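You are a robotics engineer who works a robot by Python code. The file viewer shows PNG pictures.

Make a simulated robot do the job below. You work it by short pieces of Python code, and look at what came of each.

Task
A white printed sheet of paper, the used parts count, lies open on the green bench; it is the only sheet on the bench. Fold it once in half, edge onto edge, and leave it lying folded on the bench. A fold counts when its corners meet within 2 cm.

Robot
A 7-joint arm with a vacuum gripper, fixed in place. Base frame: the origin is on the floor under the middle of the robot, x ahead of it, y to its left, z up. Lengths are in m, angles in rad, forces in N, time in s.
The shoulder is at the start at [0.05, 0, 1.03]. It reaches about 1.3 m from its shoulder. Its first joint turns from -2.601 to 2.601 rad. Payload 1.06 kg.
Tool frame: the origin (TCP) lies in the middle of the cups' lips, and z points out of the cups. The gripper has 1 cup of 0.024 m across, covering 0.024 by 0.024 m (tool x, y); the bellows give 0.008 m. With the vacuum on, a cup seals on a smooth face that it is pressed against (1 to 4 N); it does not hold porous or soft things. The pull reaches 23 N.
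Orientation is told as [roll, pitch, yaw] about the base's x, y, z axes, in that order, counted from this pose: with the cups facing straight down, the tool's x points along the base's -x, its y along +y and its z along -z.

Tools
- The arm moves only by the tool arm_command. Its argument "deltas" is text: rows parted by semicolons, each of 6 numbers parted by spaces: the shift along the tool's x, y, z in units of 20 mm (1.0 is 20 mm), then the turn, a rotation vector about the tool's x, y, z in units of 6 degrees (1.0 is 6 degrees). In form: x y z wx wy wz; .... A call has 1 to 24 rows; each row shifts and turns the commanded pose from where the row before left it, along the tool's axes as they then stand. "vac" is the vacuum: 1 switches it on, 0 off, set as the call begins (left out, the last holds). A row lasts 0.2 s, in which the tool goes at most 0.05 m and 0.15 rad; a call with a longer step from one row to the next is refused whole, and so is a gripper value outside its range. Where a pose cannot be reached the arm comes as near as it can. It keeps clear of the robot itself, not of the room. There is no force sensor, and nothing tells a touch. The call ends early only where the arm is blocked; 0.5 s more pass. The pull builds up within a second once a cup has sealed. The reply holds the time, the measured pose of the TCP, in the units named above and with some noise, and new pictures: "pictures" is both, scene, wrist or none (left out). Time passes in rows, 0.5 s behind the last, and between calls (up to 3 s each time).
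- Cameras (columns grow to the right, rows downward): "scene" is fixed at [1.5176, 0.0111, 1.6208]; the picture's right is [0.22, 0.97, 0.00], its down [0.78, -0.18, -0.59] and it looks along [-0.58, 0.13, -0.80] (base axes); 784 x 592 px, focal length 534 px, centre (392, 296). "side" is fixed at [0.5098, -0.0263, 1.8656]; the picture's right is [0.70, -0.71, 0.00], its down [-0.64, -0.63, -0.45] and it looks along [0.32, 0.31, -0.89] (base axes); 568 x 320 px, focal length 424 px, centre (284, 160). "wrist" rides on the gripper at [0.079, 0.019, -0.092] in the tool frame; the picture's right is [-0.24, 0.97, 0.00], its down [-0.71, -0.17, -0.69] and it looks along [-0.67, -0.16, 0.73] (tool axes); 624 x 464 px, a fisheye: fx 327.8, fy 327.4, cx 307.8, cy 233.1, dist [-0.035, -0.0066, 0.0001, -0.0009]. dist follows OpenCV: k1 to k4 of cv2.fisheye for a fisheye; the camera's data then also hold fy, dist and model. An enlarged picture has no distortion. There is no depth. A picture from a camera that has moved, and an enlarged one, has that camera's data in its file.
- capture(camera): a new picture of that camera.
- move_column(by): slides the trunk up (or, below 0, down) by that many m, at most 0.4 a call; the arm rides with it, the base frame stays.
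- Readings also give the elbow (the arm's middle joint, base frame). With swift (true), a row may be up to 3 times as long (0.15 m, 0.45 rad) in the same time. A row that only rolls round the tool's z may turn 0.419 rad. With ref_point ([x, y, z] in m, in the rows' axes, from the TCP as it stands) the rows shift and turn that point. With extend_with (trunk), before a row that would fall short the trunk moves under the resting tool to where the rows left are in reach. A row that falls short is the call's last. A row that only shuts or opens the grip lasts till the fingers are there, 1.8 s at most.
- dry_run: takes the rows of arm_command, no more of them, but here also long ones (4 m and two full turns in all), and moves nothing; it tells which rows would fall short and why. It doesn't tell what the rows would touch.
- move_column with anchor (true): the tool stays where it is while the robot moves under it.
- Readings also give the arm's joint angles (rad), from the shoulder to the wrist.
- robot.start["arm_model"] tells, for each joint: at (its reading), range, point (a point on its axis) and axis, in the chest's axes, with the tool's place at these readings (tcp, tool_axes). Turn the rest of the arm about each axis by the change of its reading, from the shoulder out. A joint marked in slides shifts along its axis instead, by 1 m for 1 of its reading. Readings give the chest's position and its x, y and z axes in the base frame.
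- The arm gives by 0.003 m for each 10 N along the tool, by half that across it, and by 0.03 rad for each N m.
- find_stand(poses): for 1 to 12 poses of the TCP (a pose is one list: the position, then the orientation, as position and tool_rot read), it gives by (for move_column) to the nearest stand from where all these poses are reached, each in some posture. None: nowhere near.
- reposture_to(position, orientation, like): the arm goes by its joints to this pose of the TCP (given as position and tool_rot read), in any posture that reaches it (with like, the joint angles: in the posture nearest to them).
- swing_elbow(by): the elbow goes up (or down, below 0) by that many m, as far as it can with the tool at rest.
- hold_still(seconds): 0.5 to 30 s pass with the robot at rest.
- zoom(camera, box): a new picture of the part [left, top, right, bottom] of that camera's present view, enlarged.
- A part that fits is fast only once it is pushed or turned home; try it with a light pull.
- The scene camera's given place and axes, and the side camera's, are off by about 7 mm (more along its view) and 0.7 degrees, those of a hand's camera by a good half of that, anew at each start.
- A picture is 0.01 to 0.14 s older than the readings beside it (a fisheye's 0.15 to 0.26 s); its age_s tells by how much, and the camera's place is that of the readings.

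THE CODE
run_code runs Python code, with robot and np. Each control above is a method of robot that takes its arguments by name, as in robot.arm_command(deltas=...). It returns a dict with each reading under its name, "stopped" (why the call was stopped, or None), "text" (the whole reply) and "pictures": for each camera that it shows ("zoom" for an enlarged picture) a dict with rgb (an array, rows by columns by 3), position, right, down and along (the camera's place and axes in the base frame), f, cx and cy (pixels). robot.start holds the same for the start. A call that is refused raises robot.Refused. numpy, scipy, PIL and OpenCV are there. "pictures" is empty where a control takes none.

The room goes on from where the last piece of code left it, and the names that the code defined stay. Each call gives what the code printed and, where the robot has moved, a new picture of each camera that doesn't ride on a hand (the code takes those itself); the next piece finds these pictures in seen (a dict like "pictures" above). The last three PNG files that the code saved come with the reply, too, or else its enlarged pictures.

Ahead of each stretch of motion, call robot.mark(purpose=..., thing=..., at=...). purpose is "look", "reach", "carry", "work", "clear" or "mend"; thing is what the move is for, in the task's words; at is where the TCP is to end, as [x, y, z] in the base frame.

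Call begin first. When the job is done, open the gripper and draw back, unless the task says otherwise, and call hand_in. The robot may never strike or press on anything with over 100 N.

Request:
begin()

```text
The code runs in /workdir/runs/start0.
clock: 0.0
position: [0.3168, 0.5272, 0.8944]
tool_rot: [0.001, 0.001, -0.001]
joint angles: [-1.101, 1.669, 0.058, 0.058, 0.0, -1.669, 1.101]
elbow: [0.2715, 0.4382, 1.0804]
trunk travel left (down, up): [-0.525, 0.185]
chest position: [0.0001, -0.0005, 1.0294]
chest axes: [[1.0, -0.0002, 0.0], [0.0002, 1.0, -0.0001], [0.0, 0.0001, 1.0]]
at 0 s; pictures: scene, side
```

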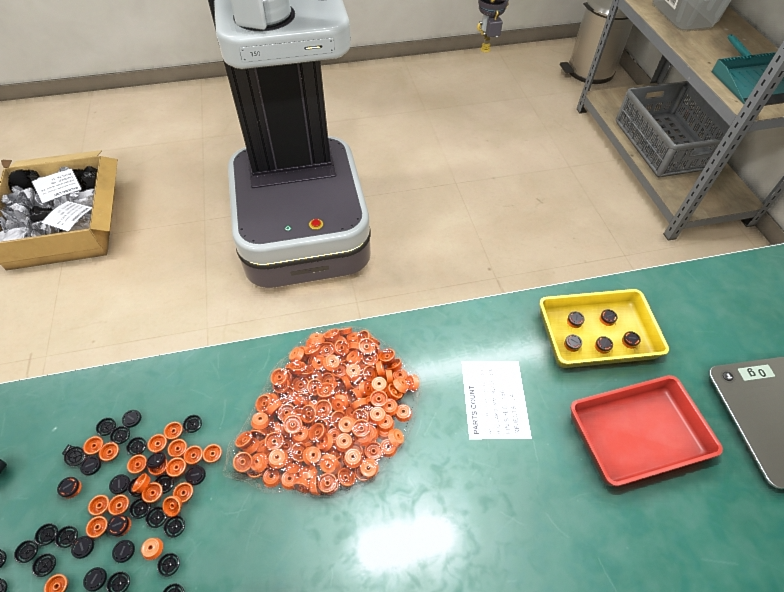

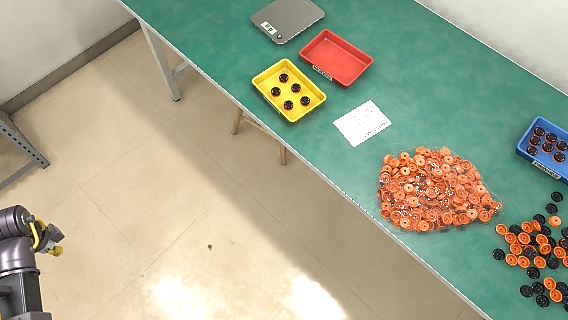

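```python
print(robot.start.keys())
print(robot.start['text'])
print(robot.start['arm_model'])
for k,v in robot.start['pictures'].items():
    print(k,{a:b for a,b in v.items() if a!='rgb'})
z1=robot.zoom(camera='scene',box=[430,340,570,460])
z2=robot.zoom(camera='side',box=[312,85,412,160])
w=robot.capture(camera='wrist')
from PIL import Image
for n,z in (('z1',z1),('z2',z2)):
    p=z['pictures']['zoom']; print({a:b for a,b in p.items() if a!='rgb'},p['rgb'].shape)
    Image.fromarray(p['rgb']).save(n+'.png')
p=w['pictures']['wrist'];print({a:b for a,b in p.items() if a!='rgb'})
Image.fromarray(p['rgb']).save('w.png')
```

```text
dict_keys(['stopped', 'text', 'clock', 'position', 'tool_rot', 'joint angles', 'elbow', 'trunk travel left (down, up)', 'chest position', 'chest axes', 'pictures', 'arm_model'])
clock: 0.0
position: [0.3168, 0.5272, 0.8944]
tool_rot: [0.001, 0.001, -0.001]
joint angles: [-1.101, 1.669, 0.058, 0.058, 0.0, -1.669, 1.101]
elbow: [0.2715, 0.4382, 1.0804]
trunk travel left (down, up): [-0.525, 0.185]
chest position: [0.0001, -0.0005, 1.0294]
chest axes: [[1.0, -0.0002, 0.0], [0.0002, 1.0, -0.0001], [0.0, 0.0001, 1.0]]
{'at': [-1.10113, 1.66801, 0.05672, 0.05672, 0.0, -1.66801, 1.10148], 'range': [[-2.56563, 2.56563], [0.66323, 2.40855], [0.0, 0.31416], [0.0, 0.31416], [-2.86234, 2.86234], [-2.00713, 2.00713], [-3.00197, 3.00197]], 'point': [[0.05, -0.0001, -0.1299], [0.05, -0.0002, 0.0001], [0.2377, 0.3698, 0.0405], [0.2723, 0.4379, 0.048], [0.2723, 0.4379, 0.048], [0.3173, 0.5266, 0.0577], [0.3173, 0.5267, -0.0073]], 'axis': [[0.0, 0.0001, -1.0], [0.8918, -0.4525, -0.0001], [0.4504, 0.8875, 0.0971], [0.4504, 0.8875, 0.0971], [0.4504, 0.8875, 0.0971], [0.8917, -0.4525, 0.0], [0.0, 0.0001, -1.0]], 'slides': [False, False, True, True, False, False, False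], 'tcp': [0.3173, 0.5267, -0.1353], 'tool_axes': [[-1.0, 0.0003, 0.0], [0.0003, 1.0, 0.0001], [0.0, 0.0001, -1.0]]}
scene {'position': array([1.5176, 0.0111, 1.6208]), 'right': array([0.2237, 0.9747, 0.    ]), 'down': array([ 0.7835, -0.1798, -0.5948]), 'along': array([-0.5797,  0.133 , -0.8039]), 'f': 534.4, 'cx': 392.0, 'cy': 296.0, 'age_s': 0.029}
wrist {'position': array([0.2379, 0.5454, 0.986 ]), 'right': array([2.353e-01, 9.719e-01, 1.000e-04]), 'down': array([ 0.7097, -0.1719,  0.6833]), 'along': array([ 0.664 , -0.1608, -0.7302]), 'f': 327.8, 'cx': 307.8, 'cy': 233.1, 'fy': 327.4, 'dist': array([-0.035 , -0.0066,  0.0001, -0.0009]), 'model': 'fisheye', 'age_s': 0.169}
side {'position': array([ 0.5098, -0.0263,  1.8656]), 'right': array([ 0.6997, -0.7144,  0.    ]), 'down': array([-0.6383, -0.6251, -0.4492]), 'along': array([ 0.3209,  0.3143, -0.8934]), 'f': 423.6, 'cx': 284.0, 'cy': 160.0, 'age_s': 0.053}
{'position': array([1.5176, 0.0111, 1.6208]), 'right': array([0.2237, 0.9747, 0.    ]), 'down': array([ 0.7835, -0.1798, -0.5948]), 'along': array([-0.5797,  0.133 , -0.8039]), 'f': 2636.5, 'cx': -140.8, 'cy': -217.1, 'age_s': 0.029} (592, 784, 3)
{'position': array([ 0.5098, -0.0263,  1.8656]), 'right': array([ 0.6997, -0.7144,  0.    ]), 'down': array([-0.6383, -0.6251, -0.4492]), 'along': array([ 0.3209,  0.3143, -0.8934]), 'f': 1807.5, 'cx': -48.8, 'cy': 320.0, 'age_s': 0.053} (320, 568, 3)
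{'position': array([0.2379, 0.5454, 0.986 ]), 'right': array([2.353e-01, 9.719e-01, 1.000e-04]), 'down': array([ 0.7097, -0.1719,  0.6833]), 'along': array([ 0.664 , -0.1608, -0.7302]), 'f': 327.8, 'cx': 307.8, 'cy': 233.1, 'fy': 327.4, 'dist': array([-0.035 , -0.0066,  0.0001, -0.0009]), 'model': 'fisheye', 'age_s': 0.169}
at 0 s; pictures: z1.png, z2.png, w.png
```

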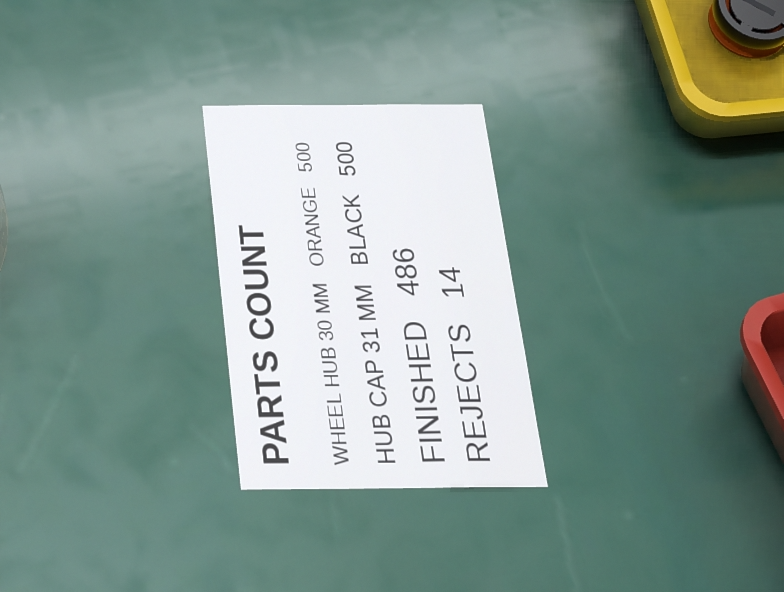

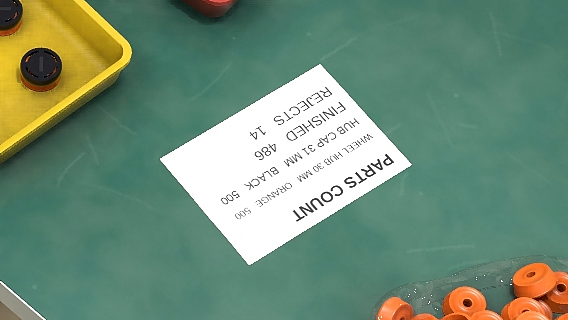

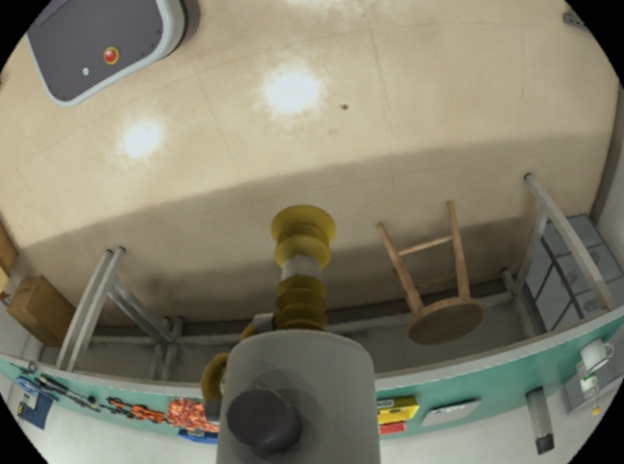

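```python
import cv2
def ray(p,u,v):
    if p.get('model')=='fisheye':
        K=np.array([[p['f'],0,p['cx']],[0,p['fy'],p['cy']],[0,0,1]])
        x,y=cv2.fisheye.undistortPoints(np.array([[[u,v]]],float),K,np.array(p['dist']))[0,0]
    else:
        x=(u-p['cx'])/p['f'];y=(v-p['cy'])/p['f']
    d=np.array(p['along'])+x*np.array(p['right'])+y*np.array(p['down'])
    return np.array(p['position']),d/np.linalg.norm(d)
def tri(rs):
    A=np.zeros((3,3));b=np.zeros(3)
    for o,d in rs:
        M=np.eye(3)-np.outer(d,d);A+=M;b+=M@o
    X=np.linalg.solve(A,b)
    return X,[np.linalg.norm(np.cross(X-o,d)) for o,d in rs]
def onz(p,u,v,z):
    o,d=ray(p,u,v);return o+d*(z-o[2])/d[2]
P1=z1['pictures']['zoom'];P2=z2['pictures']['zoom']
c1=[(203,106),(482,104),(548,487),(241,489)]
c2=[(249,265),(160,158),(321,64),(412,165)]
C=[]
for a,b in zip(c1,c2):
    X,e=tri([ray(P1,*a),ray(P2,*b)]);C.append(X);print(X.round(4),np.round(e,4))
C=np.array(C)
print([np.linalg.norm(C[i]-C[(i+1)%4]) for i in range(4)])
for z in (0.74,0.75,0.76,0.77,0.78):
  for P,c in ((P1,c1),(P2,c2)):
    Q=np.array([onz(P,*a,z) for a in c]);print(z,Q.mean(0).round(4),np.round([np.linalg.norm(Q[i]-Q[(i+1)%4]) for i in range(4)],4))
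z3=robot.zoom(camera='scene',box=[440,0,540,75])
z4=robot.zoom(camera='side',box=[0,190,110,290])
```

```text
[1.0769 0.242  0.7706] [0.0001 0.0001]
[1.0989 0.3428 0.7704] [0.0004 0.0004]
[1.2418 0.312  0.7699] [0.0006 0.0006]
[1.2196 0.2112 0.7703] [0.0005 0.0005]
[np.float64(0.10312861741960268), np.float64(0.14619343627816797), np.float64(0.10318192962200663), np.float64(0.14598430733682602)]
0.74 [1.1465 0.286  0.74  ] [0.1064 0.1517 0.1066 0.1515]
0.74 [1.1773 0.2858 0.74  ] [0.1063 0.15   0.106  0.1498]
0.75 [1.1507 0.2829 0.75  ] [0.1052 0.1499 0.1054 0.1498]
0.75 [1.1714 0.283  0.75  ] [0.1053 0.1486 0.1051 0.1485]
0.76 [1.155  0.2798 0.76  ] [0.104  0.1482 0.1042 0.1481]
0.76 [1.1654 0.2802 0.76  ] [0.1044 0.1473 0.1041 0.1472]
0.77 [1.1592 0.2766 0.77  ] [0.1028 0.1465 0.103  0.1464]
0.77 [1.1595 0.2775 0.77  ] [0.1034 0.146  0.1032 0.1458]
0.78 [1.1634 0.2735 0.78  ] [0.1016 0.1448 0.1018 0.1446]
0.78 [1.1536 0.2747 0.78  ] [0.1025 0.1446 0.1023 0.1445]
at 0 s; pictures: 005_zoom.png, 006_zoom.png
```

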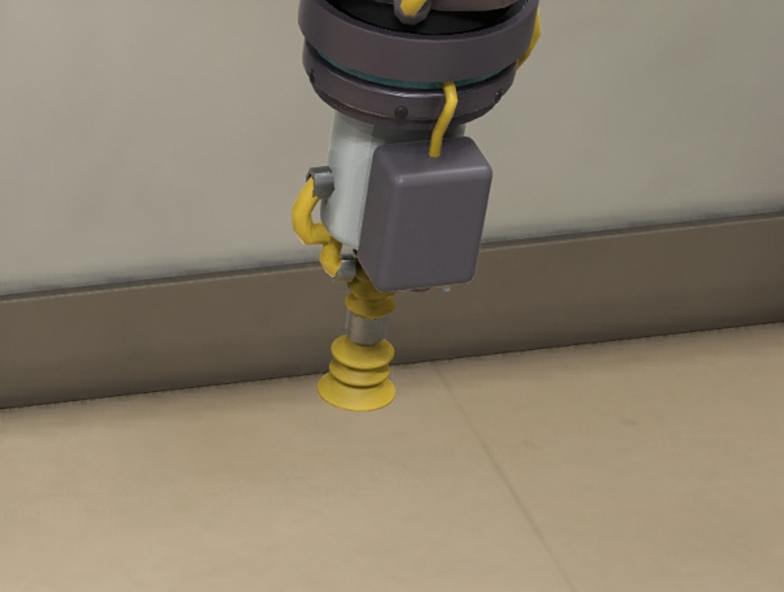

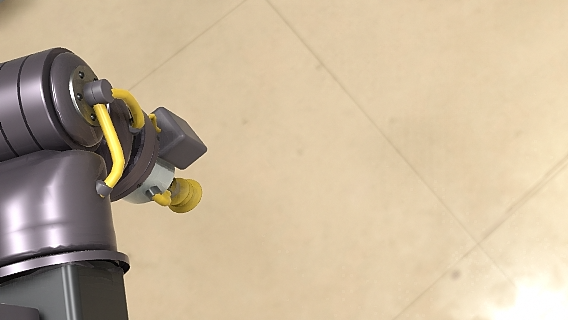

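```python
S=robot.start['pictures']['scene'];D=robot.start['pictures']['side']
print('edge scene',[onz(S,u,v,0.765).round(3) for u,v in ((0,383),(230,342),(420,310),(540,289),(783,244))])
print('edge side',[onz(D,u,v,0.765).round(3) for u,v in ((120,2),(285,146),(375,224),(485,319))])
print('yellow',[onz(S,u,v,0.795).round(3) for u,v in ((540,297),(641,289),(669,353),(560,365))])
print('red',[onz(S,u,v,0.795).round(3) for u,v in ((571,402),(677,376),(722,451),(611,486))])
print('bag',[onz(S,u,v,0.775).round(3) for u,v in ((340,326),(390,340),(422,380),(412,430),(380,480))])
print('tcp',tri([ray(z3['pictures']['zoom'],357,388),ray(z4['pictures']['zoom'],186,196)]))
for x,y in ((1.10,0.29),(1.11,0.288),(1.12,0.286),(1.13,0.284),(1.16,0.277),(1.2,0.27)):
    try: print(x,y,robot.find_stand(poses=[[x,y,0.755,0,0,-1.78]])['text'])
    except Exception as e: print(e)
z5=robot.zoom(camera='scene',box=[360,270,700,520])
```

```text
edge scene [array([ 0.932, -0.57 ,  0.765]), array([ 0.937, -0.167,  0.765]), array([0.946, 0.198, 0.765]), array([0.95 , 0.447, 0.765]), array([0.953, 1.002, 0.765])]
edge side [array([0.947, 1.223, 0.765]), array([0.94 , 0.391, 0.765]), array([0.939, 0.05 , 0.765]), array([ 0.938, -0.295,  0.765])]
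yellow [array([0.988, 0.424, 0.795]), array([1.014, 0.623, 0.795]), array([1.156, 0.6  , 0.795]), array([1.135, 0.401, 0.795])]
red [array([1.205, 0.391, 0.795]), array([1.2  , 0.59 , 0.795]), array([1.336, 0.589, 0.795]), array([1.347, 0.392, 0.795])]
bag [array([0.954, 0.039, 0.775]), array([1.006, 0.125, 0.775]), array([1.099, 0.161, 0.775]), array([1.185, 0.121, 0.775]), array([1.254, 0.052, 0.775])]
tcp (array([0.32880253, 0.51532439, 0.92042581]), [np.float64(0.0057165891463085965), np.float64(0.005716589146308321)])
1.1 0.29 by: None
1.11 0.288 by: None
1.12 0.286 by: None
1.13 0.284 by: None
1.16 0.277 by: None
1.2 0.27 by: None
at 0 s; pictures: scene, side, 013_zoom.png
```

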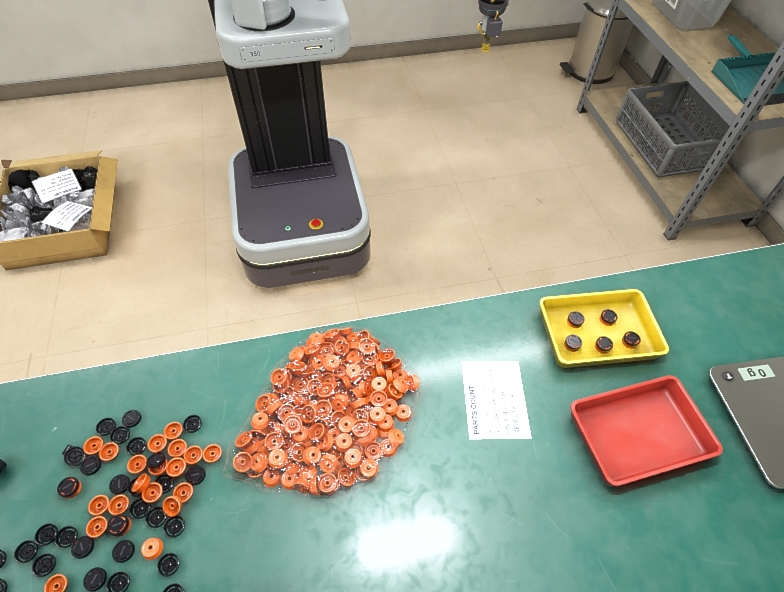

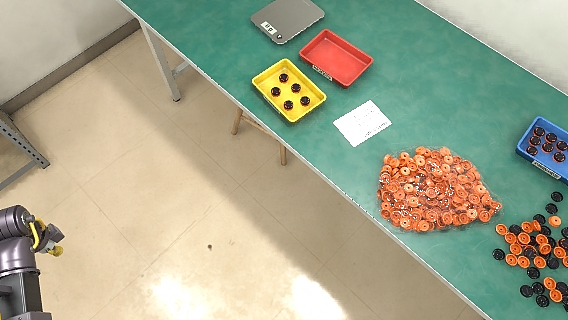

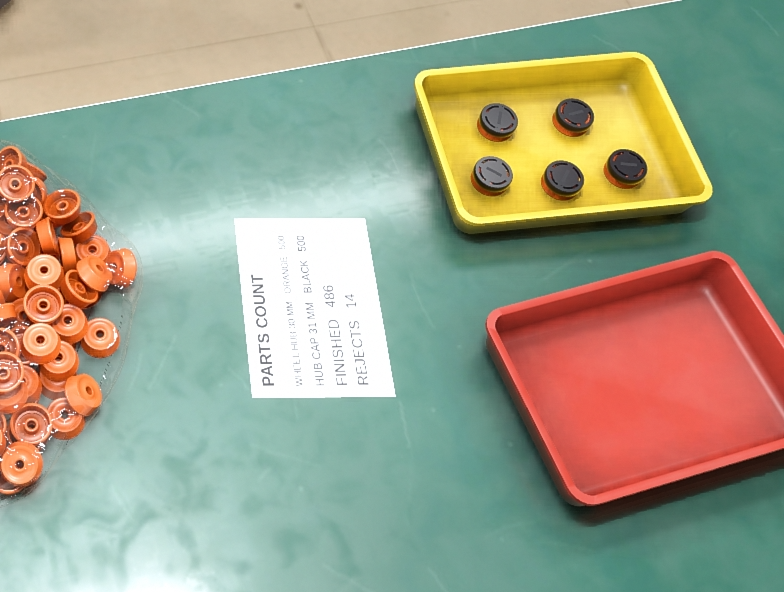

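```python
from scipy.spatial.transform import Rotation as Rot, Slerp
R0=np.diag([-1.,1,-1])
def RR(rpy): return Rot.from_euler('xyz',rpy).as_matrix()@R0
def rpy(R): return Rot.from_matrix(R@R0).as_euler('xyz')
def rows_from(p,R,poses):
    out=[]
    for q,Q in poses:
        d=R.T@(np.array(q)-p)/0.02
        w=Rot.from_matrix(R.T@Q).as_rotvec()/np.radians(6)
        out.append(' '.join('%.4f'%a for a in (*d,*w)))
        p,R=np.array(q),Q
    return '; '.join(out)
cur=[np.array(robot.start['position']),RR([0,0,0])]
def dry(poses):
    return robot.dry_run(deltas=rows_from(cur[0],cur[1],poses))
for x,y in ((1.08,0.29),(1.10,0.29),(1.11,0.288),(1.12,0.286),(1.13,0.284),(1.14,0.28)):
    r=dry([([0.8,0.4,0.92],RR([0,0,-0.9])),([x,y,0.85],RR([0,0,-1.78])),([x,y,0.755],RR([0,0,-1.78]))])
    print(x,y,r['text'])
for x in (1.0,1.04,1.06,1.08,1.09):
    print(x,robot.find_stand(poses=[[x,0.29,0.755,0,0,-1.78]])['text'])
```

```text
1.08 0.29 every row is in reach
1.1 0.29 every row is in reach
1.11 0.288 every row is in reach
1.12 0.286 every row is in reach
1.13 0.284 would fall short: row 2, 3 (row 2: joint 3, 4 at its end (1 is at the shoulder); short by 0.008 m and 0.017 rad; no clear posture reaches the last pose from here; with extend_with the robot looks for a place from which the rows are in reach)
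1.14 0.28 would fall short: row 2, 3 (row 2: joint 3, 4 at its end (1 is at the shoulder); short by 0.018 m and 0.035 rad; no clear posture reaches the last pose from here; with extend_with the robot looks for a place from which the rows are in reach)
1.0 by: 0.0
1.04 by: 0.0
1.06 by: None
1.08 by: None
1.09 by: None
at 0 s; pictures: scene, side
```

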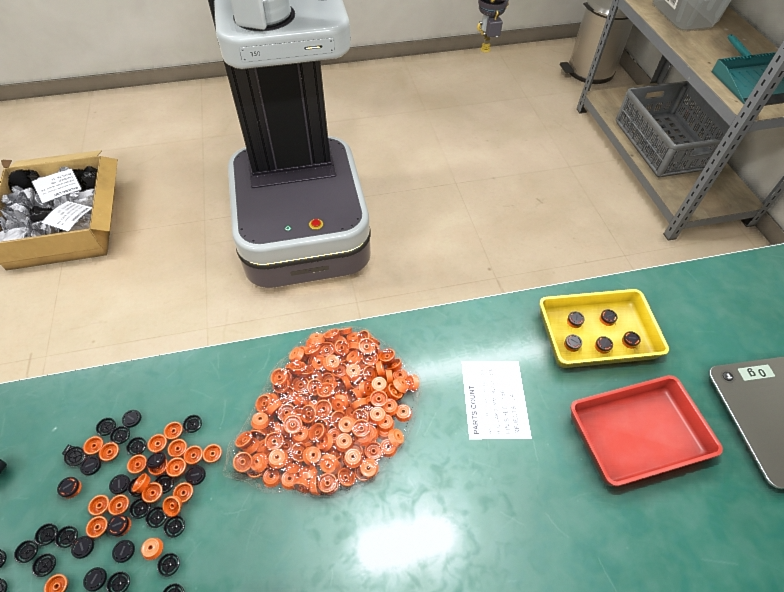

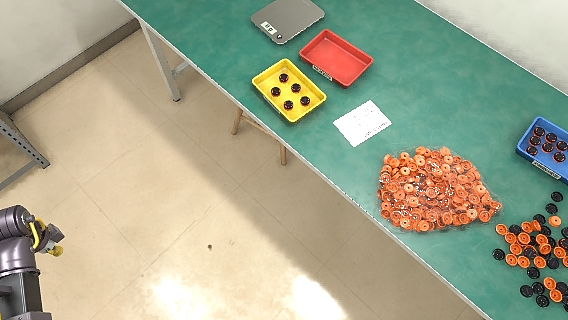

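```python
def ease(n,k=0.25):
    # trapezoid time law, n steps
    t=(np.arange(n)+0.5)/n
    v=np.minimum(1,np.minimum(t,1-t)/k)
    return np.cumsum(v)/v.sum()
def line(p0,Ra,p1,Rb,n,k=0.25):
    sl=Slerp([0,1],Rot.from_matrix([Ra,Rb]))
    return [(np.array(p0)+(np.array(p1)-np.array(p0))*s,sl(min(s,1)).as_matrix()) for s in ease(n,k)]
last={}
def go(poses,vac=None,pics='wrist'):
    global last
    kw={}
    if vac is not None: kw['vac']=vac
    r=robot.arm_command(deltas=rows_from(cur[0],cur[1],poses),pictures=pics,**kw)
    cur[0]=np.array(poses[-1][0],float);cur[1]=poses[-1][1]
    print(r['text']);print('cmd',cur[0].round(4),rpy(cur[1]).round(3))
    last=r
    return r
def save(p,n,s=1):
    im=Image.fromarray(p['rgb'])
    if s!=1: im=im.resize((int(im.width*s),int(im.height*s)),Image.BICUBIC)
    im.save(n)
tgt=np.array([1.105,0.288,0.86]);yaw0=np.radians(77.7)
path=line(cur[0],cur[1],tgt,RR([0,0,yaw0]),23,0.22)
print(dry(path)['text'])
robot.mark(purpose='reach',thing='sheet of paper',at=[1.11,0.287,0.76])
r=go(path)
W1=robot.capture(camera='wrist')['pictures']['wrist'];save(W1,'w.png',1.5)
```

```text
every row is in reach
clock: 5.0
position: [1.1036, 0.288, 0.8593]
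tool_rot: [-0.001, 0.002, 1.353]
joint angles: [-0.267, 1.592, 0.307, 0.307, -0.002, -1.592, -1.086]
elbow: [1.0072, 0.2586, 1.0495]
joints allow a turn about the tool's z of: [4.014, -1.92]
trunk travel left (down, up): [-0.525, 0.185]
chest position: [0.0001, -0.0005, 1.0294]
chest axes: [[1.0, 0.0, 0.0], [0.0, 1.0, -0.0001], [0.0, 0.0001, 1.0]]
cmd [1.105 0.288 0.86 ] [0.    0.    1.356]
at 5 s; pictures: scene, side, w.png
```

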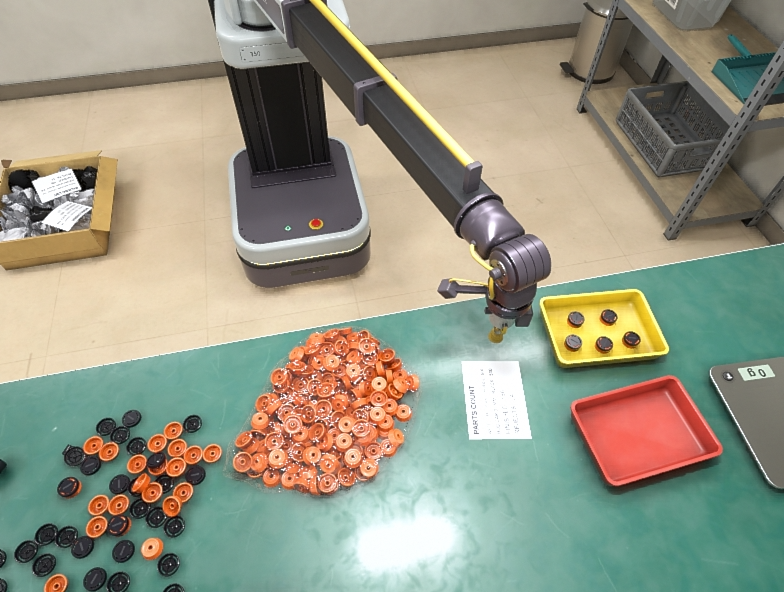

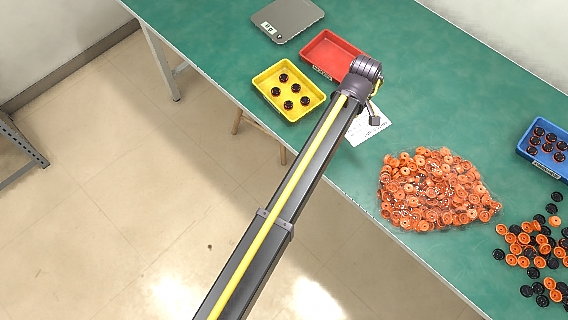

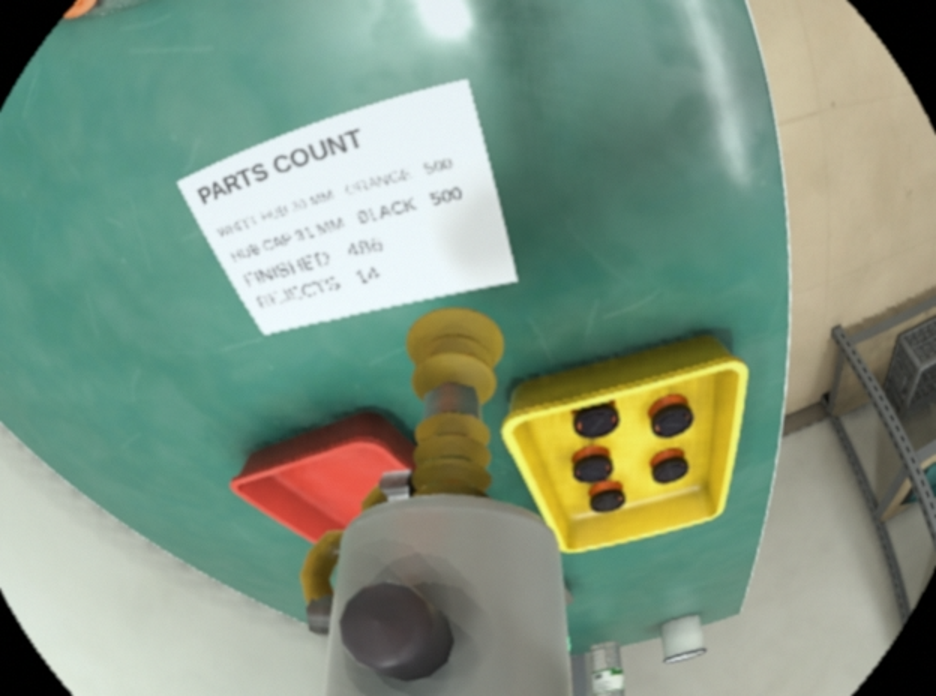

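```python
from scipy.optimize import least_squares
def proj(p,X):
    X=np.atleast_2d(X)-np.array(p['position'])
    Y=np.c_[X@p['right'],X@p['down'],X@p['along']]
    if p.get('model')=='fisheye':
        r=np.hypot(Y[:,0],Y[:,1]);th=np.arctan2(r,Y[:,2]);k=p['dist']
        td=th*(1+k[0]*th**2+k[1]*th**4+k[2]*th**6+k[3]*th**8)
        return np.c_[p['f']*td*Y[:,0]/r+p['cx'],p['fy']*td*Y[:,1]/r+p['cy']]
    return np.c_[p['f']*Y[:,0]/Y[:,2]+p['cx'],p['f']*Y[:,1]/Y[:,2]+p['cy']]
cw=np.array([(468,79),(518,281),(267,335),(177,182)])/1.5
for z in (0.74,0.75,0.76,0.77):
    Q=np.array([onz(W1,*a,z) for a in cw]);print(z,Q.mean(0).round(4),np.round([np.linalg.norm(Q[i]-Q[(i+1)%4]) for i in range(4)],4))
for a,b,c in zip(cw,c1,c2):
    print(tri([ray(W1,*a),ray(P1,*b),ray(P2,*c)]))
print(proj(W1,r['position']))
zs=robot.zoom(camera='scene',box=[430,290,570,395])
print(proj(zs['pictures']['zoom'],r['position']))
zw=robot.zoom(camera='wrist',box=[100,30,400,290])
print({a:b for a,b in zw['pictures']['zoom'].items() if a!='rgb'})
print(proj(zw['pictures']['zoom'],r['position']))
```

```text
0.74 [1.1722 0.2931 0.74  ] [0.1102 0.153  0.1102 0.1543]
0.75 [1.1673 0.2895 0.75  ] [0.105  0.1457 0.105  0.147 ]
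0.76 [1.1625 0.2859 0.76  ] [0.0998 0.1385 0.0998 0.1397]
0.77 [1.1576 0.2822 0.77  ] [0.0946 0.1313 0.0945 0.1324]
(array([1.07932288, 0.24436607, 0.77109139]), [np.float64(0.006229787608937592), np.float64(0.0033454412411046946), np.float64(0.00317224486264597)])
(array([1.10033704, 0.34229765, 0.77063668]), [np.float64(0.0024690215276979444), np.float64(0.0011747632318407143), np.float64(0.0016371383206102424)])
(array([1.24018684, 0.31499177, 0.7652555 ]), [np.float64(0.005038674287676041), np.float64(0.00196358887146149), np.float64(0.004335620388766364)])
(array([1.21917835, 0.21569388, 0.76502789]), [np.float64(0.007055040115438775), np.float64(0.004039926962604779), np.float64(0.004523785984883159)])
[[310.58317455 219.24411217]]
[[384.02274908 300.82863306]]
{'position': array([1.0696, 0.2161, 0.9516]), 'right': array([-8.986e-01,  4.388e-01, -4.000e-04]), 'down': array([0.3198, 0.6554, 0.6842]), 'along': array([ 0.3005,  0.6147, -0.7293]), 'f': 487.7, 'cx': 456.3, 'cy': 484.1, 'age_s': 0.173}
[[460.44364421 463.44588237]]
at 5 s; pictures: 031_zoom.png, 032_zoom.png
```

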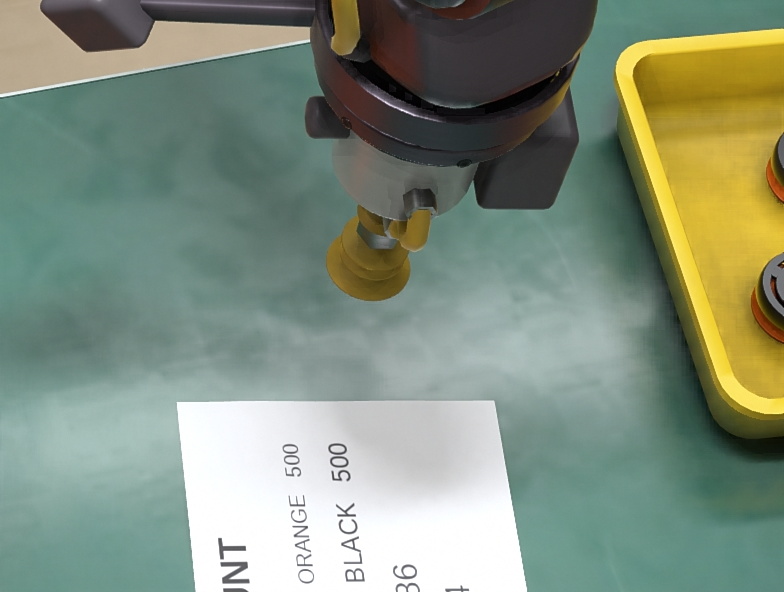

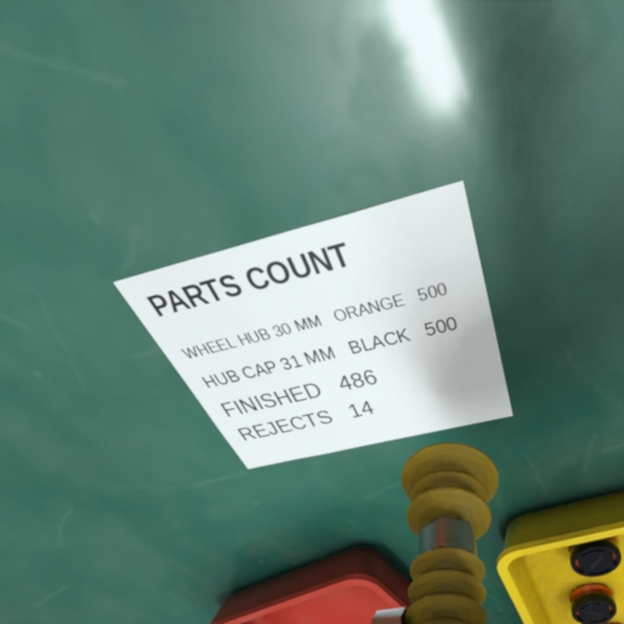

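```python
ZS=zs['pictures']['zoom'];ZW=zw['pictures']['zoom']
def subcorners(p,init,win=7):
    g=cv2.cvtColor(p['rgb'],cv2.COLOR_RGB2GRAY)
    a=np.array(init,np.float32).reshape(-1,1,2)
    return cv2.cornerSubPix(g,a,(win,win),(-1,-1),(3,50,0.01)).reshape(-1,2)+0.5
czw=subcorners(ZW,[(463,181),(513,415),(248,468),(114,282)]);c1s=subcorners(P1,c1);c2s=subcorners(P2,c2)
print(czw,c1s,c2s)
def adj(p,e):
    # e: shift (3) and turn (3) in the camera's own axes
    B=np.c_[p['right'],p['down'],p['along']]
    q=dict(p);q['position']=np.array(p['position'])+B@e[:3]
    B2=B@Rot.from_rotvec(e[3:]).as_matrix()
    q['right'],q['down'],q['along']=B2.T
    return q
def sheet(s):
    x,y,z,a,l,w=s;u=np.array([np.cos(a),np.sin(a),0]);v=np.array([-np.sin(a),np.cos(a),0]);c=np.array([x,y,z])
    return np.array([c-u*l/2-v*w/2,c-u*l/2+v*w/2,c+u*l/2+v*w/2,c+u*l/2-v*w/2])
T0=np.array(robot.start['position']);T1=np.array(r['position'])
def res(x,a6):
    es,ed,ew,s=x[:6],x[6:12],x[12:18],x[18:]
    X=sheet(s);o=[]
    o+=list((proj(adj(P1,es),X)-c1s).ravel()/0.8)
    o+=list((proj(adj(P2,ed),X)-c2s).ravel()/0.8)
    o+=list((proj(adj(ZW,ew),X)-czw).ravel()/0.8)
    o+=list((proj(adj(ZW,ew),T1)-[450,481]).ravel()/2)
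    o+=list((proj(adj(ZS,es),T1)-[368,266]).ravel()/3)
    o+=list((proj(adj(z3['pictures']['zoom'],es),T0)-[357,388]).ravel()/3)
    o+=list((proj(adj(z4['pictures']['zoom'],ed),T0)-[186,196]).ravel()/3)
    for e,k in ((es,1),(ed,1),(ew,.6)):
        o+=list(e[:3]/(0.006*k))+list(e[3:]/(0.009*k))
    if a6:o+=[(s[4]-0.148)/0.0003,(s[5]-0.105)/0.0003]
    return np.array(o)
for a6 in (0,1):
    f=least_squares(res,np.r_[np.zeros(18),1.16,0.28,0.755,-0.21,0.148,0.105],args=(a6,))
    sd=np.sqrt(np.diag(np.linalg.inv(f.jac.T@f.jac)))
    print(f.cost,f.x[18:].round(4),sd[18:].round(4));print(f.x[:18].reshape(3,6).round(4))
ES,ED,EW,SH=f.x[:6],f.x[6:12],f.x[12:18],f.x[18:]
print(sheet(SH))
```

```text
[[463.01175 180.50319]
 [513.1552  415.84247]
 [248.12448 469.29684]
 [112.96412 282.3469 ]] [[202.24107 105.91169]
 [482.11746 104.27953]
 [548.0724  486.9578 ]
 [241.1701  489.95575]] [[249.63857 265.36917]
 [159.60938 159.18118]
 [320.01468  63.80701]
 [411.86356 164.75243]]
4.543318525474318 [ 1.1637  0.2854  0.749  -0.2063  0.1481  0.1052] [0.0007 0.001  0.0014 0.0019 0.0005 0.0005]
[[ 0.0008  0.0006  0.0024 -0.0132  0.004  -0.0099]
 [-0.0014  0.0001 -0.0009 -0.0024 -0.0042  0.0015]
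 [ 0.0029 -0.004  -0.0035  0.0029 -0.0022 -0.0019]]
4.584102113237962 [ 1.1636  0.2854  0.7492 -0.2063  0.148   0.105 ] [0.0007 0.0009 0.0011 0.0019 0.0002 0.0002]
[[ 0.0011  0.001   0.003  -0.0128  0.0038 -0.0098]
 [-0.0012 -0.0001 -0.0008 -0.0025 -0.0043  0.0015]
 [ 0.0029 -0.004  -0.0035  0.0029 -0.0023 -0.0019]]
[[1.08040583 0.2491135  0.74920109]
 [1.10192757 0.35192937 0.74920109]
 [1.24679241 0.32160582 0.74920109]
 [1.22527067 0.21878994 0.74920109]]
at 5 s; pictures: none, as the robot has not moved
```

```python
ZB=0.7492
u=np.array([np.cos(SH[3]),np.sin(SH[3]),0]);cen=SH[:3].copy()
g=cen+u*(-0.074+0.020);g[2]=ZB-0.004
Rg=RR([0,0,SH[3]+np.pi/2])
pre=g+[0,0,0.014]
path=line(cur[0],cur[1],pre,Rg,6,0.3)+line(pre,Rg,g,Rg,4,0.1)+[(g,Rg)]*2
d=dry(path)['text'];print(g,d)
if 'every row' in d:
    robot.mark(purpose='reach',thing='sheet of paper',at=list(g))
    r=go(path,vac=1)
    W2=robot.capture(camera='wrist')['pictures']['wrist'];save(W2,'w.png',1.5)
    save(robot.zoom(camera='scene',box=[430,335,570,445])['pictures']['zoom'],'s.png')
```

```text
[1.11074465 0.29642332 0.7452    ] every row is in reach
clock: 7.5
position: [1.1127, 0.2959, 0.7497]
tool_rot: [-0.003, -0.001, 1.363]
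joint angles: [-0.271, 1.491, 0.312, 0.312, -0.002, -1.491, -1.091]
elbow: [1.0148, 0.2682, 0.9508]
joints allow a turn about the tool's z of: [4.014, -1.92]
trunk travel left (down, up): [-0.525, 0.185]
chest position: [0.0005, 0.0001, 1.0295]
chest axes: [[1.0, 0.0, 0.0008], [0.0, 1.0, 0.0002], [-0.0008, -0.0002, 1.0]]
cmd [1.1107 0.2964 0.7452] [0.    0.    1.364]
at 8 s; pictures: scene, side, w.png, s.png
```

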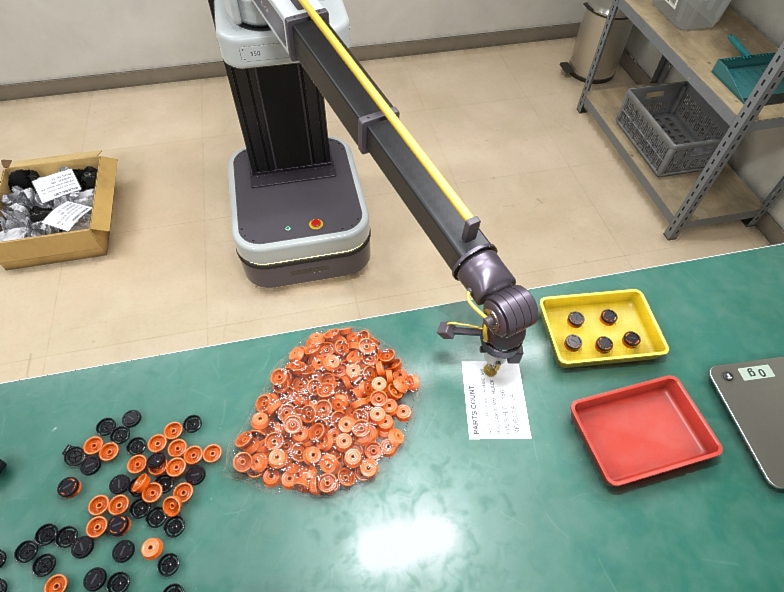

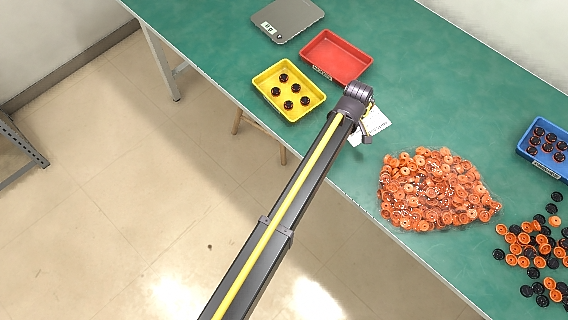

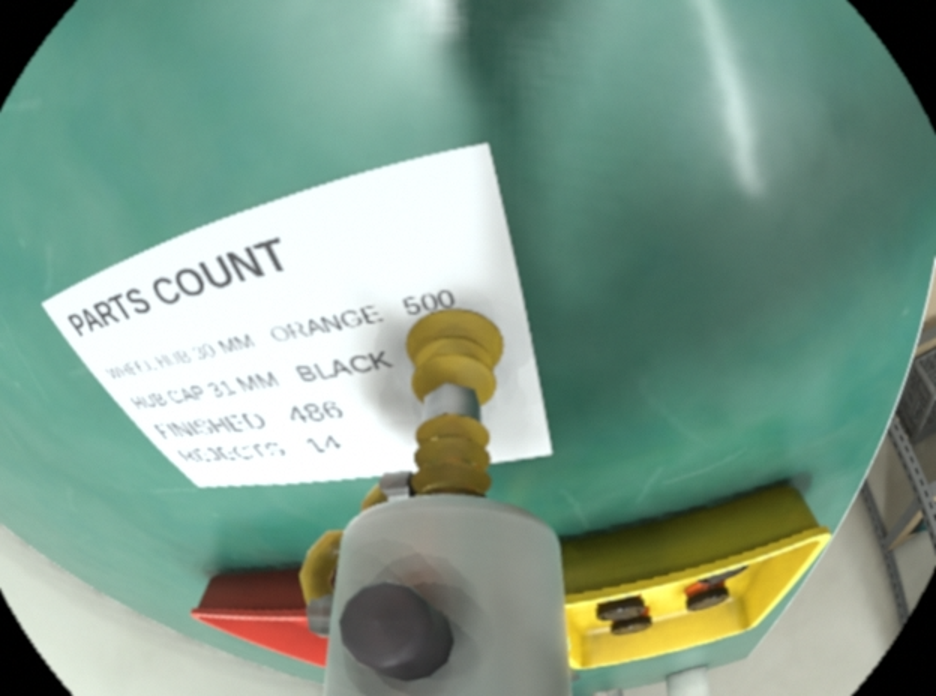

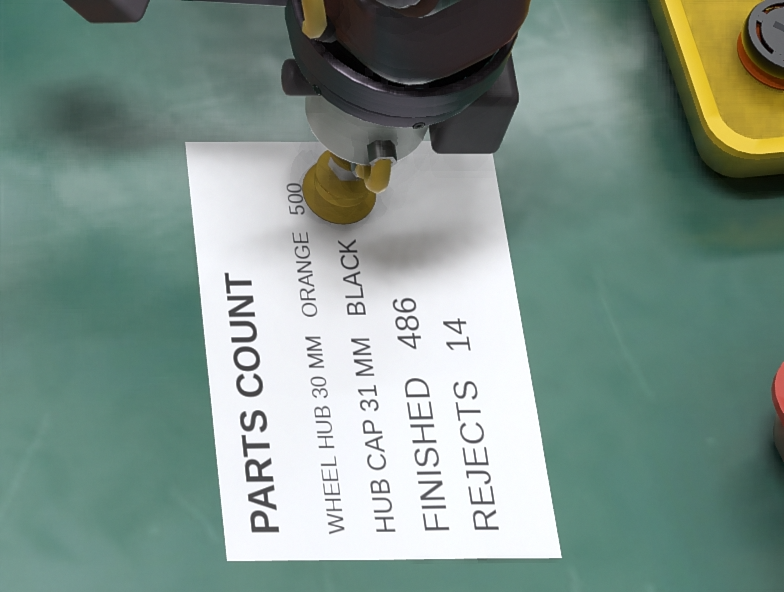

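```python
p1=g+np.array([-0.02,0.0,0.085])
robot.mark(purpose='carry',thing='sheet of paper',at=list(p1))
mid=g+[0,0,0.02]
path=line(cur[0],cur[1],mid,Rg,3,0.45)[:-1]+[(mid,Rg)]+line(mid,Rg,p1,Rg,5,0.2)
r=go(path)
def look(box=[400,290,580,440]):
    global Wn,Sn
    Wn=robot.capture(camera='wrist')['pictures']['wrist'];save(Wn,'w.png',1.5)
    Sn=robot.zoom(camera='scene',box=box)['pictures']['zoom'];save(Sn,'s.png')
look()
```

```text
clock: 9.6
position: [1.0906, 0.2993, 0.8304]
tool_rot: [-0.001, 0.001, 1.363]
joint angles: [-0.279, 1.566, 0.302, 0.302, -0.002, -1.566, -1.082]
elbow: [0.9951, 0.2723, 1.0251]
joints allow a turn about the tool's z of: [4.014, -1.92]
trunk travel left (down, up): [-0.525, 0.185]
chest position: [0.0007, 0.0007, 1.03]
chest axes: [[1.0, 0.0, -0.0001], [0.0, 1.0, -0.0001], [0.0001, 0.0001, 1.0]]
cmd [1.0907 0.2964 0.8302] [0.    0.    1.364]
at 10 s; pictures: scene, side, w.png, s.png
```

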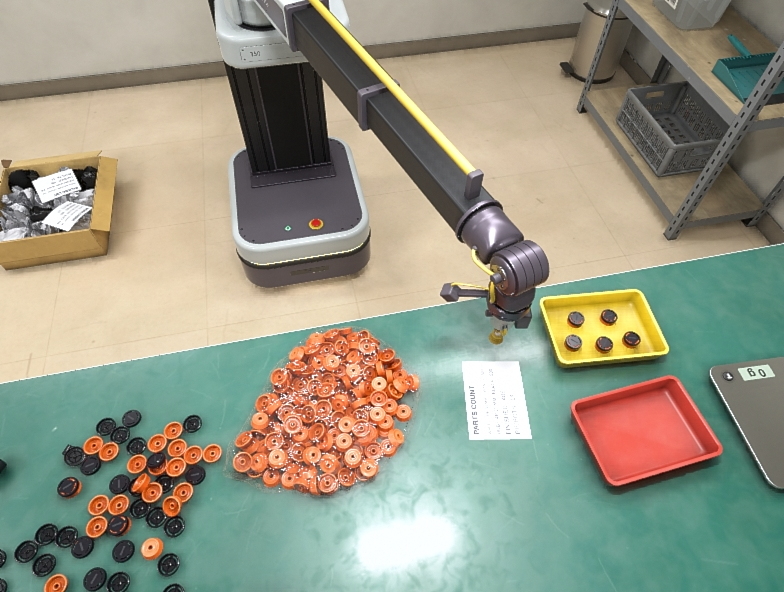

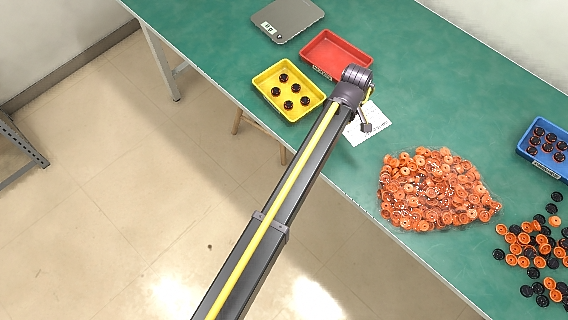

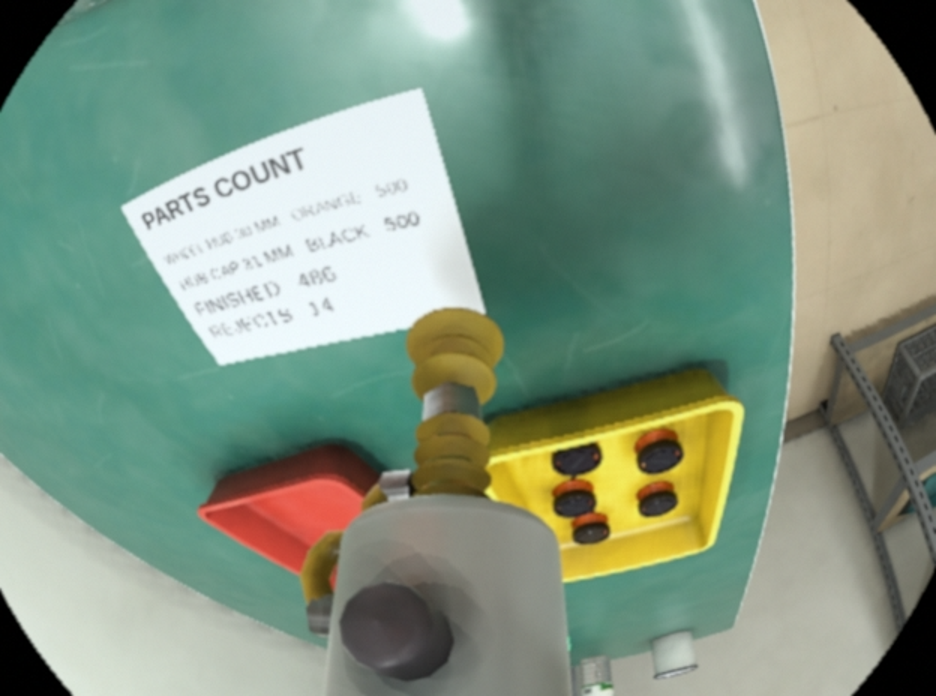

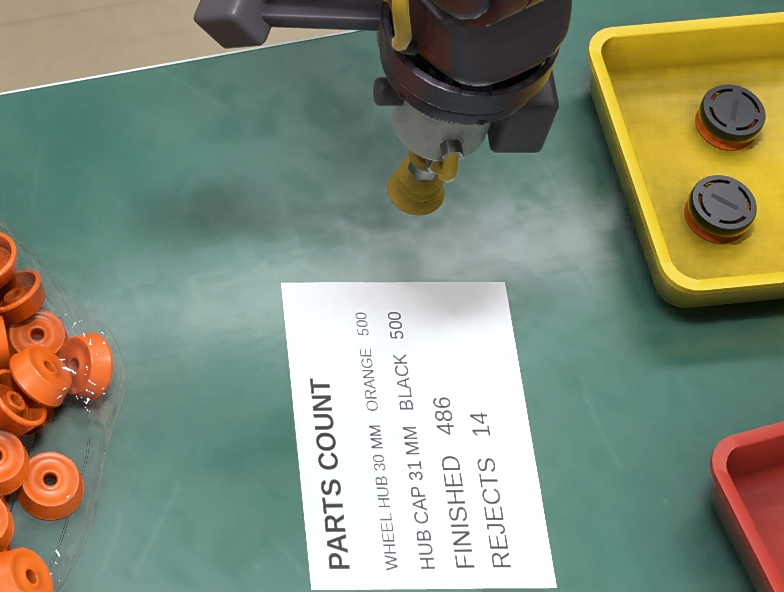

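```python
def fit_sheet_w(P,c,z=None):
    c=np.array(c,float)
    f=least_squares(lambda s:(proj(adj(P,EW),sheet(np.r_[s,0.148,0.105]))-c).ravel(),SH[:4])
    return f.x.round(4),np.abs(f.fun).max().round(2)
for P,c in ((W1,cw),(W2,np.array([(488,142),(553,454),(199,487),(42,303)])/1.5),(Wn,np.array([(422,88),(487,313),(221,365),(121,208)])/1.5)):
    cc=subcorners(P,c,4)
    print(P['position'],fit_sheet_w(P,cc), (cc-c).round(1).ravel())
P1b=robot.zoom(camera='scene',box=[430,340,570,460])['pictures']['zoom']
print(subcorners(P1b,c1)-c1s)
a=np.hstack([W1['rgb'][180:300,250:360],W2['rgb'][180:300,250:360],Wn['rgb'][180:300,250:360]])
Image.fromarray(a).resize((330*4,120*4),Image.BICUBIC).save('cmp.png')
save(P1b,'s.png')
print(last.keys())
```

```text
[1.0696 0.2161 0.9516] (array([ 1.1635,  0.2856,  0.7489, -0.2062]), np.float64(0.57)) [ 0.2  0.4  0.1  0.4 -0.8  0.5 -0.2  0. ]
[1.0763 0.222  0.8406] (array([ 1.164 ,  0.285 ,  0.7482, -0.2064]), np.float64(0.61)) [-0.1  0.6 -0.4  0.   0.6  0.5 -0.5  0.3]
[1.0553 0.2253 0.9221] (array([ 1.1624,  0.285 ,  0.7483, -0.2089]), np.float64(0.45)) [-0.6 -0.  -0.8  0.7 -0.9  0.5 -0.1 -0.8]
[[1.5839386 0.9460449]
 [1.7415771 1.5398712]
 [1.0288696 1.589508 ]
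 [0.9540405 1.0403442]]
dict_keys(['stopped', 'text', 'clock', 'position', 'tool_rot', 'joint angles', 'elbow', "joints allow a turn about the tool's z of", 'trunk travel left (down, up)', 'chest position', 'chest axes', 'pictures'])
at 10 s; pictures: cmp.png, s.png
```

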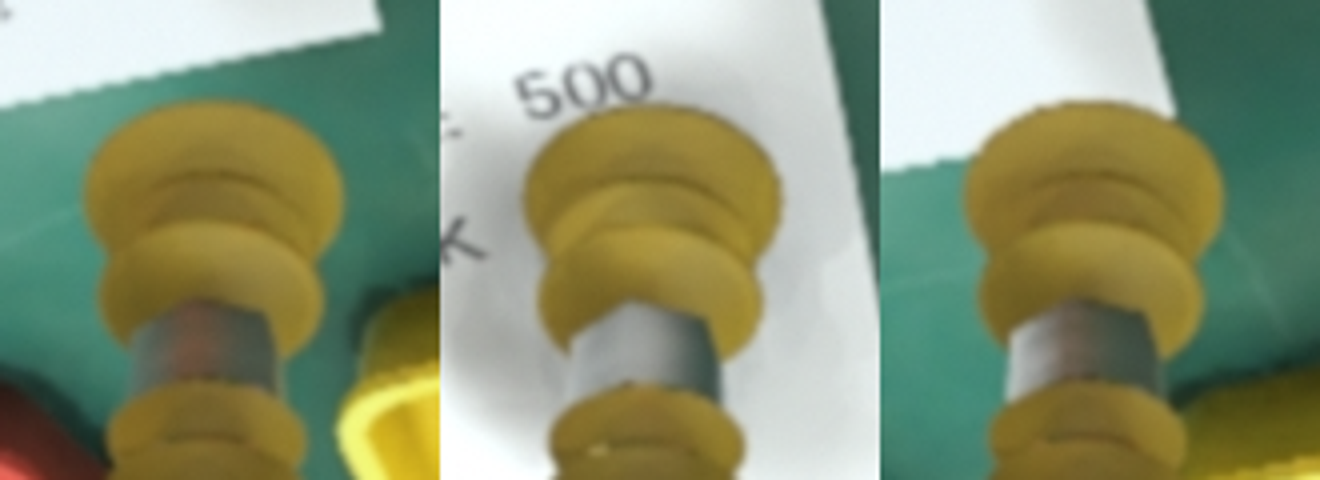

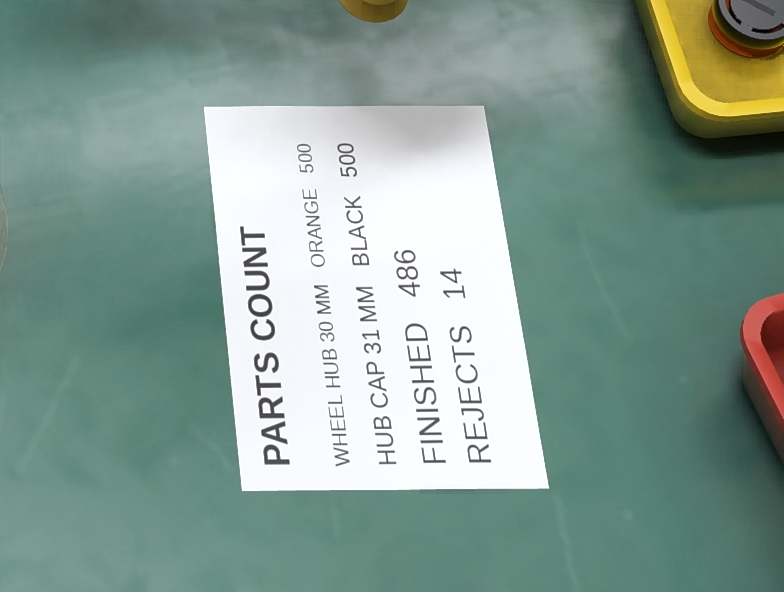

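```python
a=robot.zoom(camera='wrist',box=[255,40,335,120])['pictures']['zoom'];save(a,'a.png')
b=robot.zoom(camera='wrist',box=[60,30,340,260])['pictures']['zoom'];save(b,'b.png')
c=robot.zoom(camera='scene',box=[455,355,545,445])['pictures']['zoom']
im=c['rgb'].astype(float);im=np.clip((im-200)*4.6,0,255).astype(np.uint8);Image.fromarray(im).save('c.png')
```

```text
at 10 s; pictures: a.png, b.png, c.png
```

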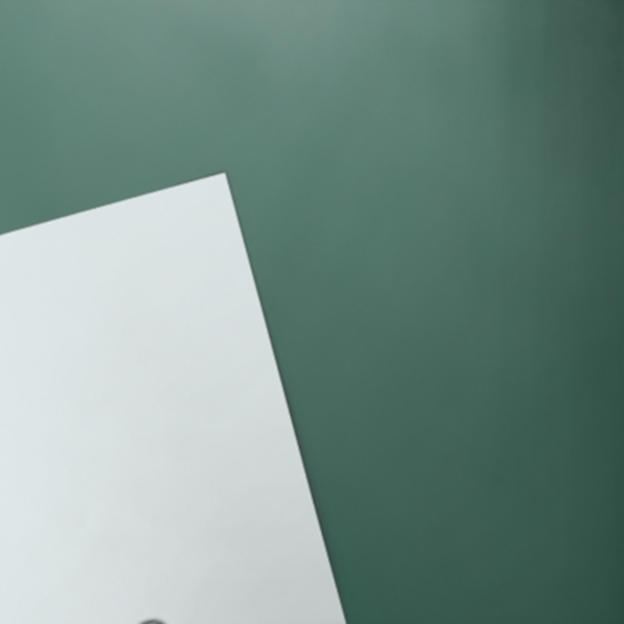

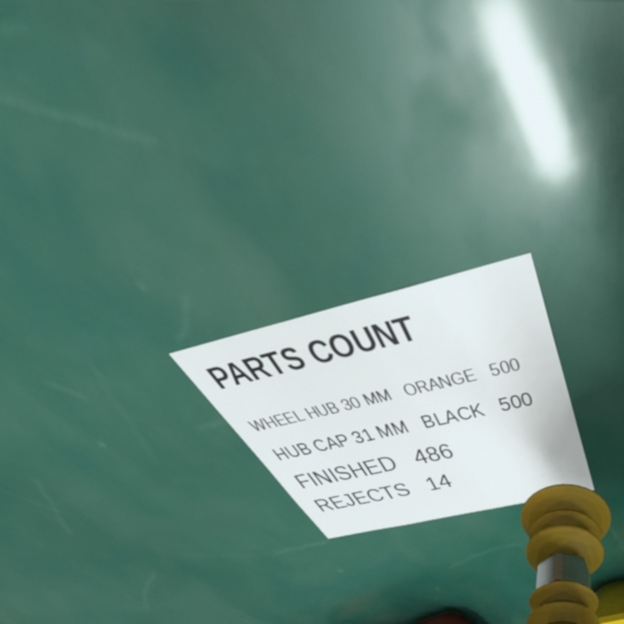

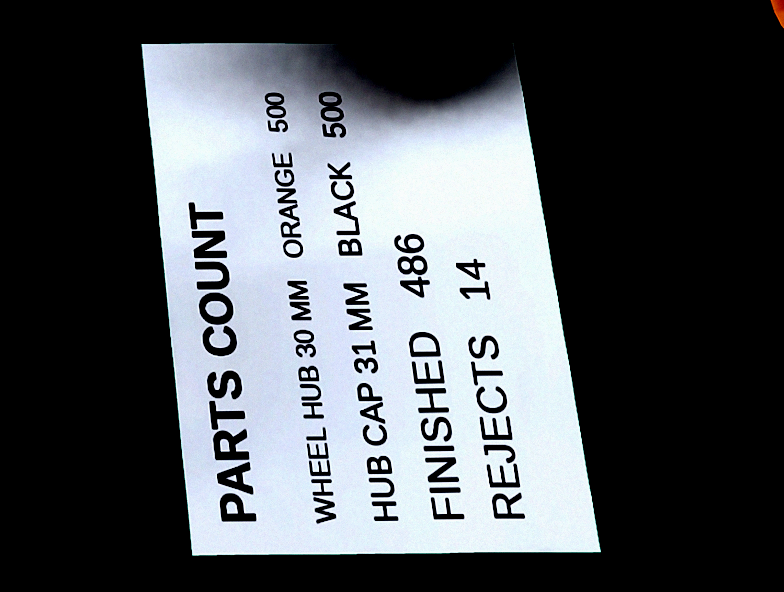

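```python
v=np.array([-u[1],u[0],0])
cen=SH[:3]+[0.0004,0.0004,0]
g=cen+u*(-0.074+0.018)+v*(-0.0525+0.018);g[2]=0.7489
pre=g+[0,0,0.006]
robot.mark(purpose='mend',thing='sheet of paper',at=list(g))
path=line(cur[0],cur[1],pre,Rg,6,0.3)+line(pre,Rg,g,Rg,5,0.05)+[(g,Rg)]*5
r=go(path,vac=1)
look([430,335,570,445])
```

```text
clock: 13.0
position: [1.1024, 0.2638, 0.7491]
tool_rot: [-0.001, 0.001, 1.363]
joint angles: [-0.244, 1.491, 0.305, 0.305, -0.002, -1.491, -1.117]
elbow: [1.0041, 0.2375, 0.95]
joints allow a turn about the tool's z of: [4.014, -1.745]
trunk travel left (down, up): [-0.525, 0.185]
chest position: [0.0005, 0.0007, 1.03]
chest axes: [[1.0, 0.0, 0.0001], [0.0, 1.0, -0.0001], [-0.0001, 0.0001, 1.0]]
cmd [1.1021 0.2635 0.7489] [0.    0.    1.364]
at 14 s; pictures: scene, side, w.png, s.png
```

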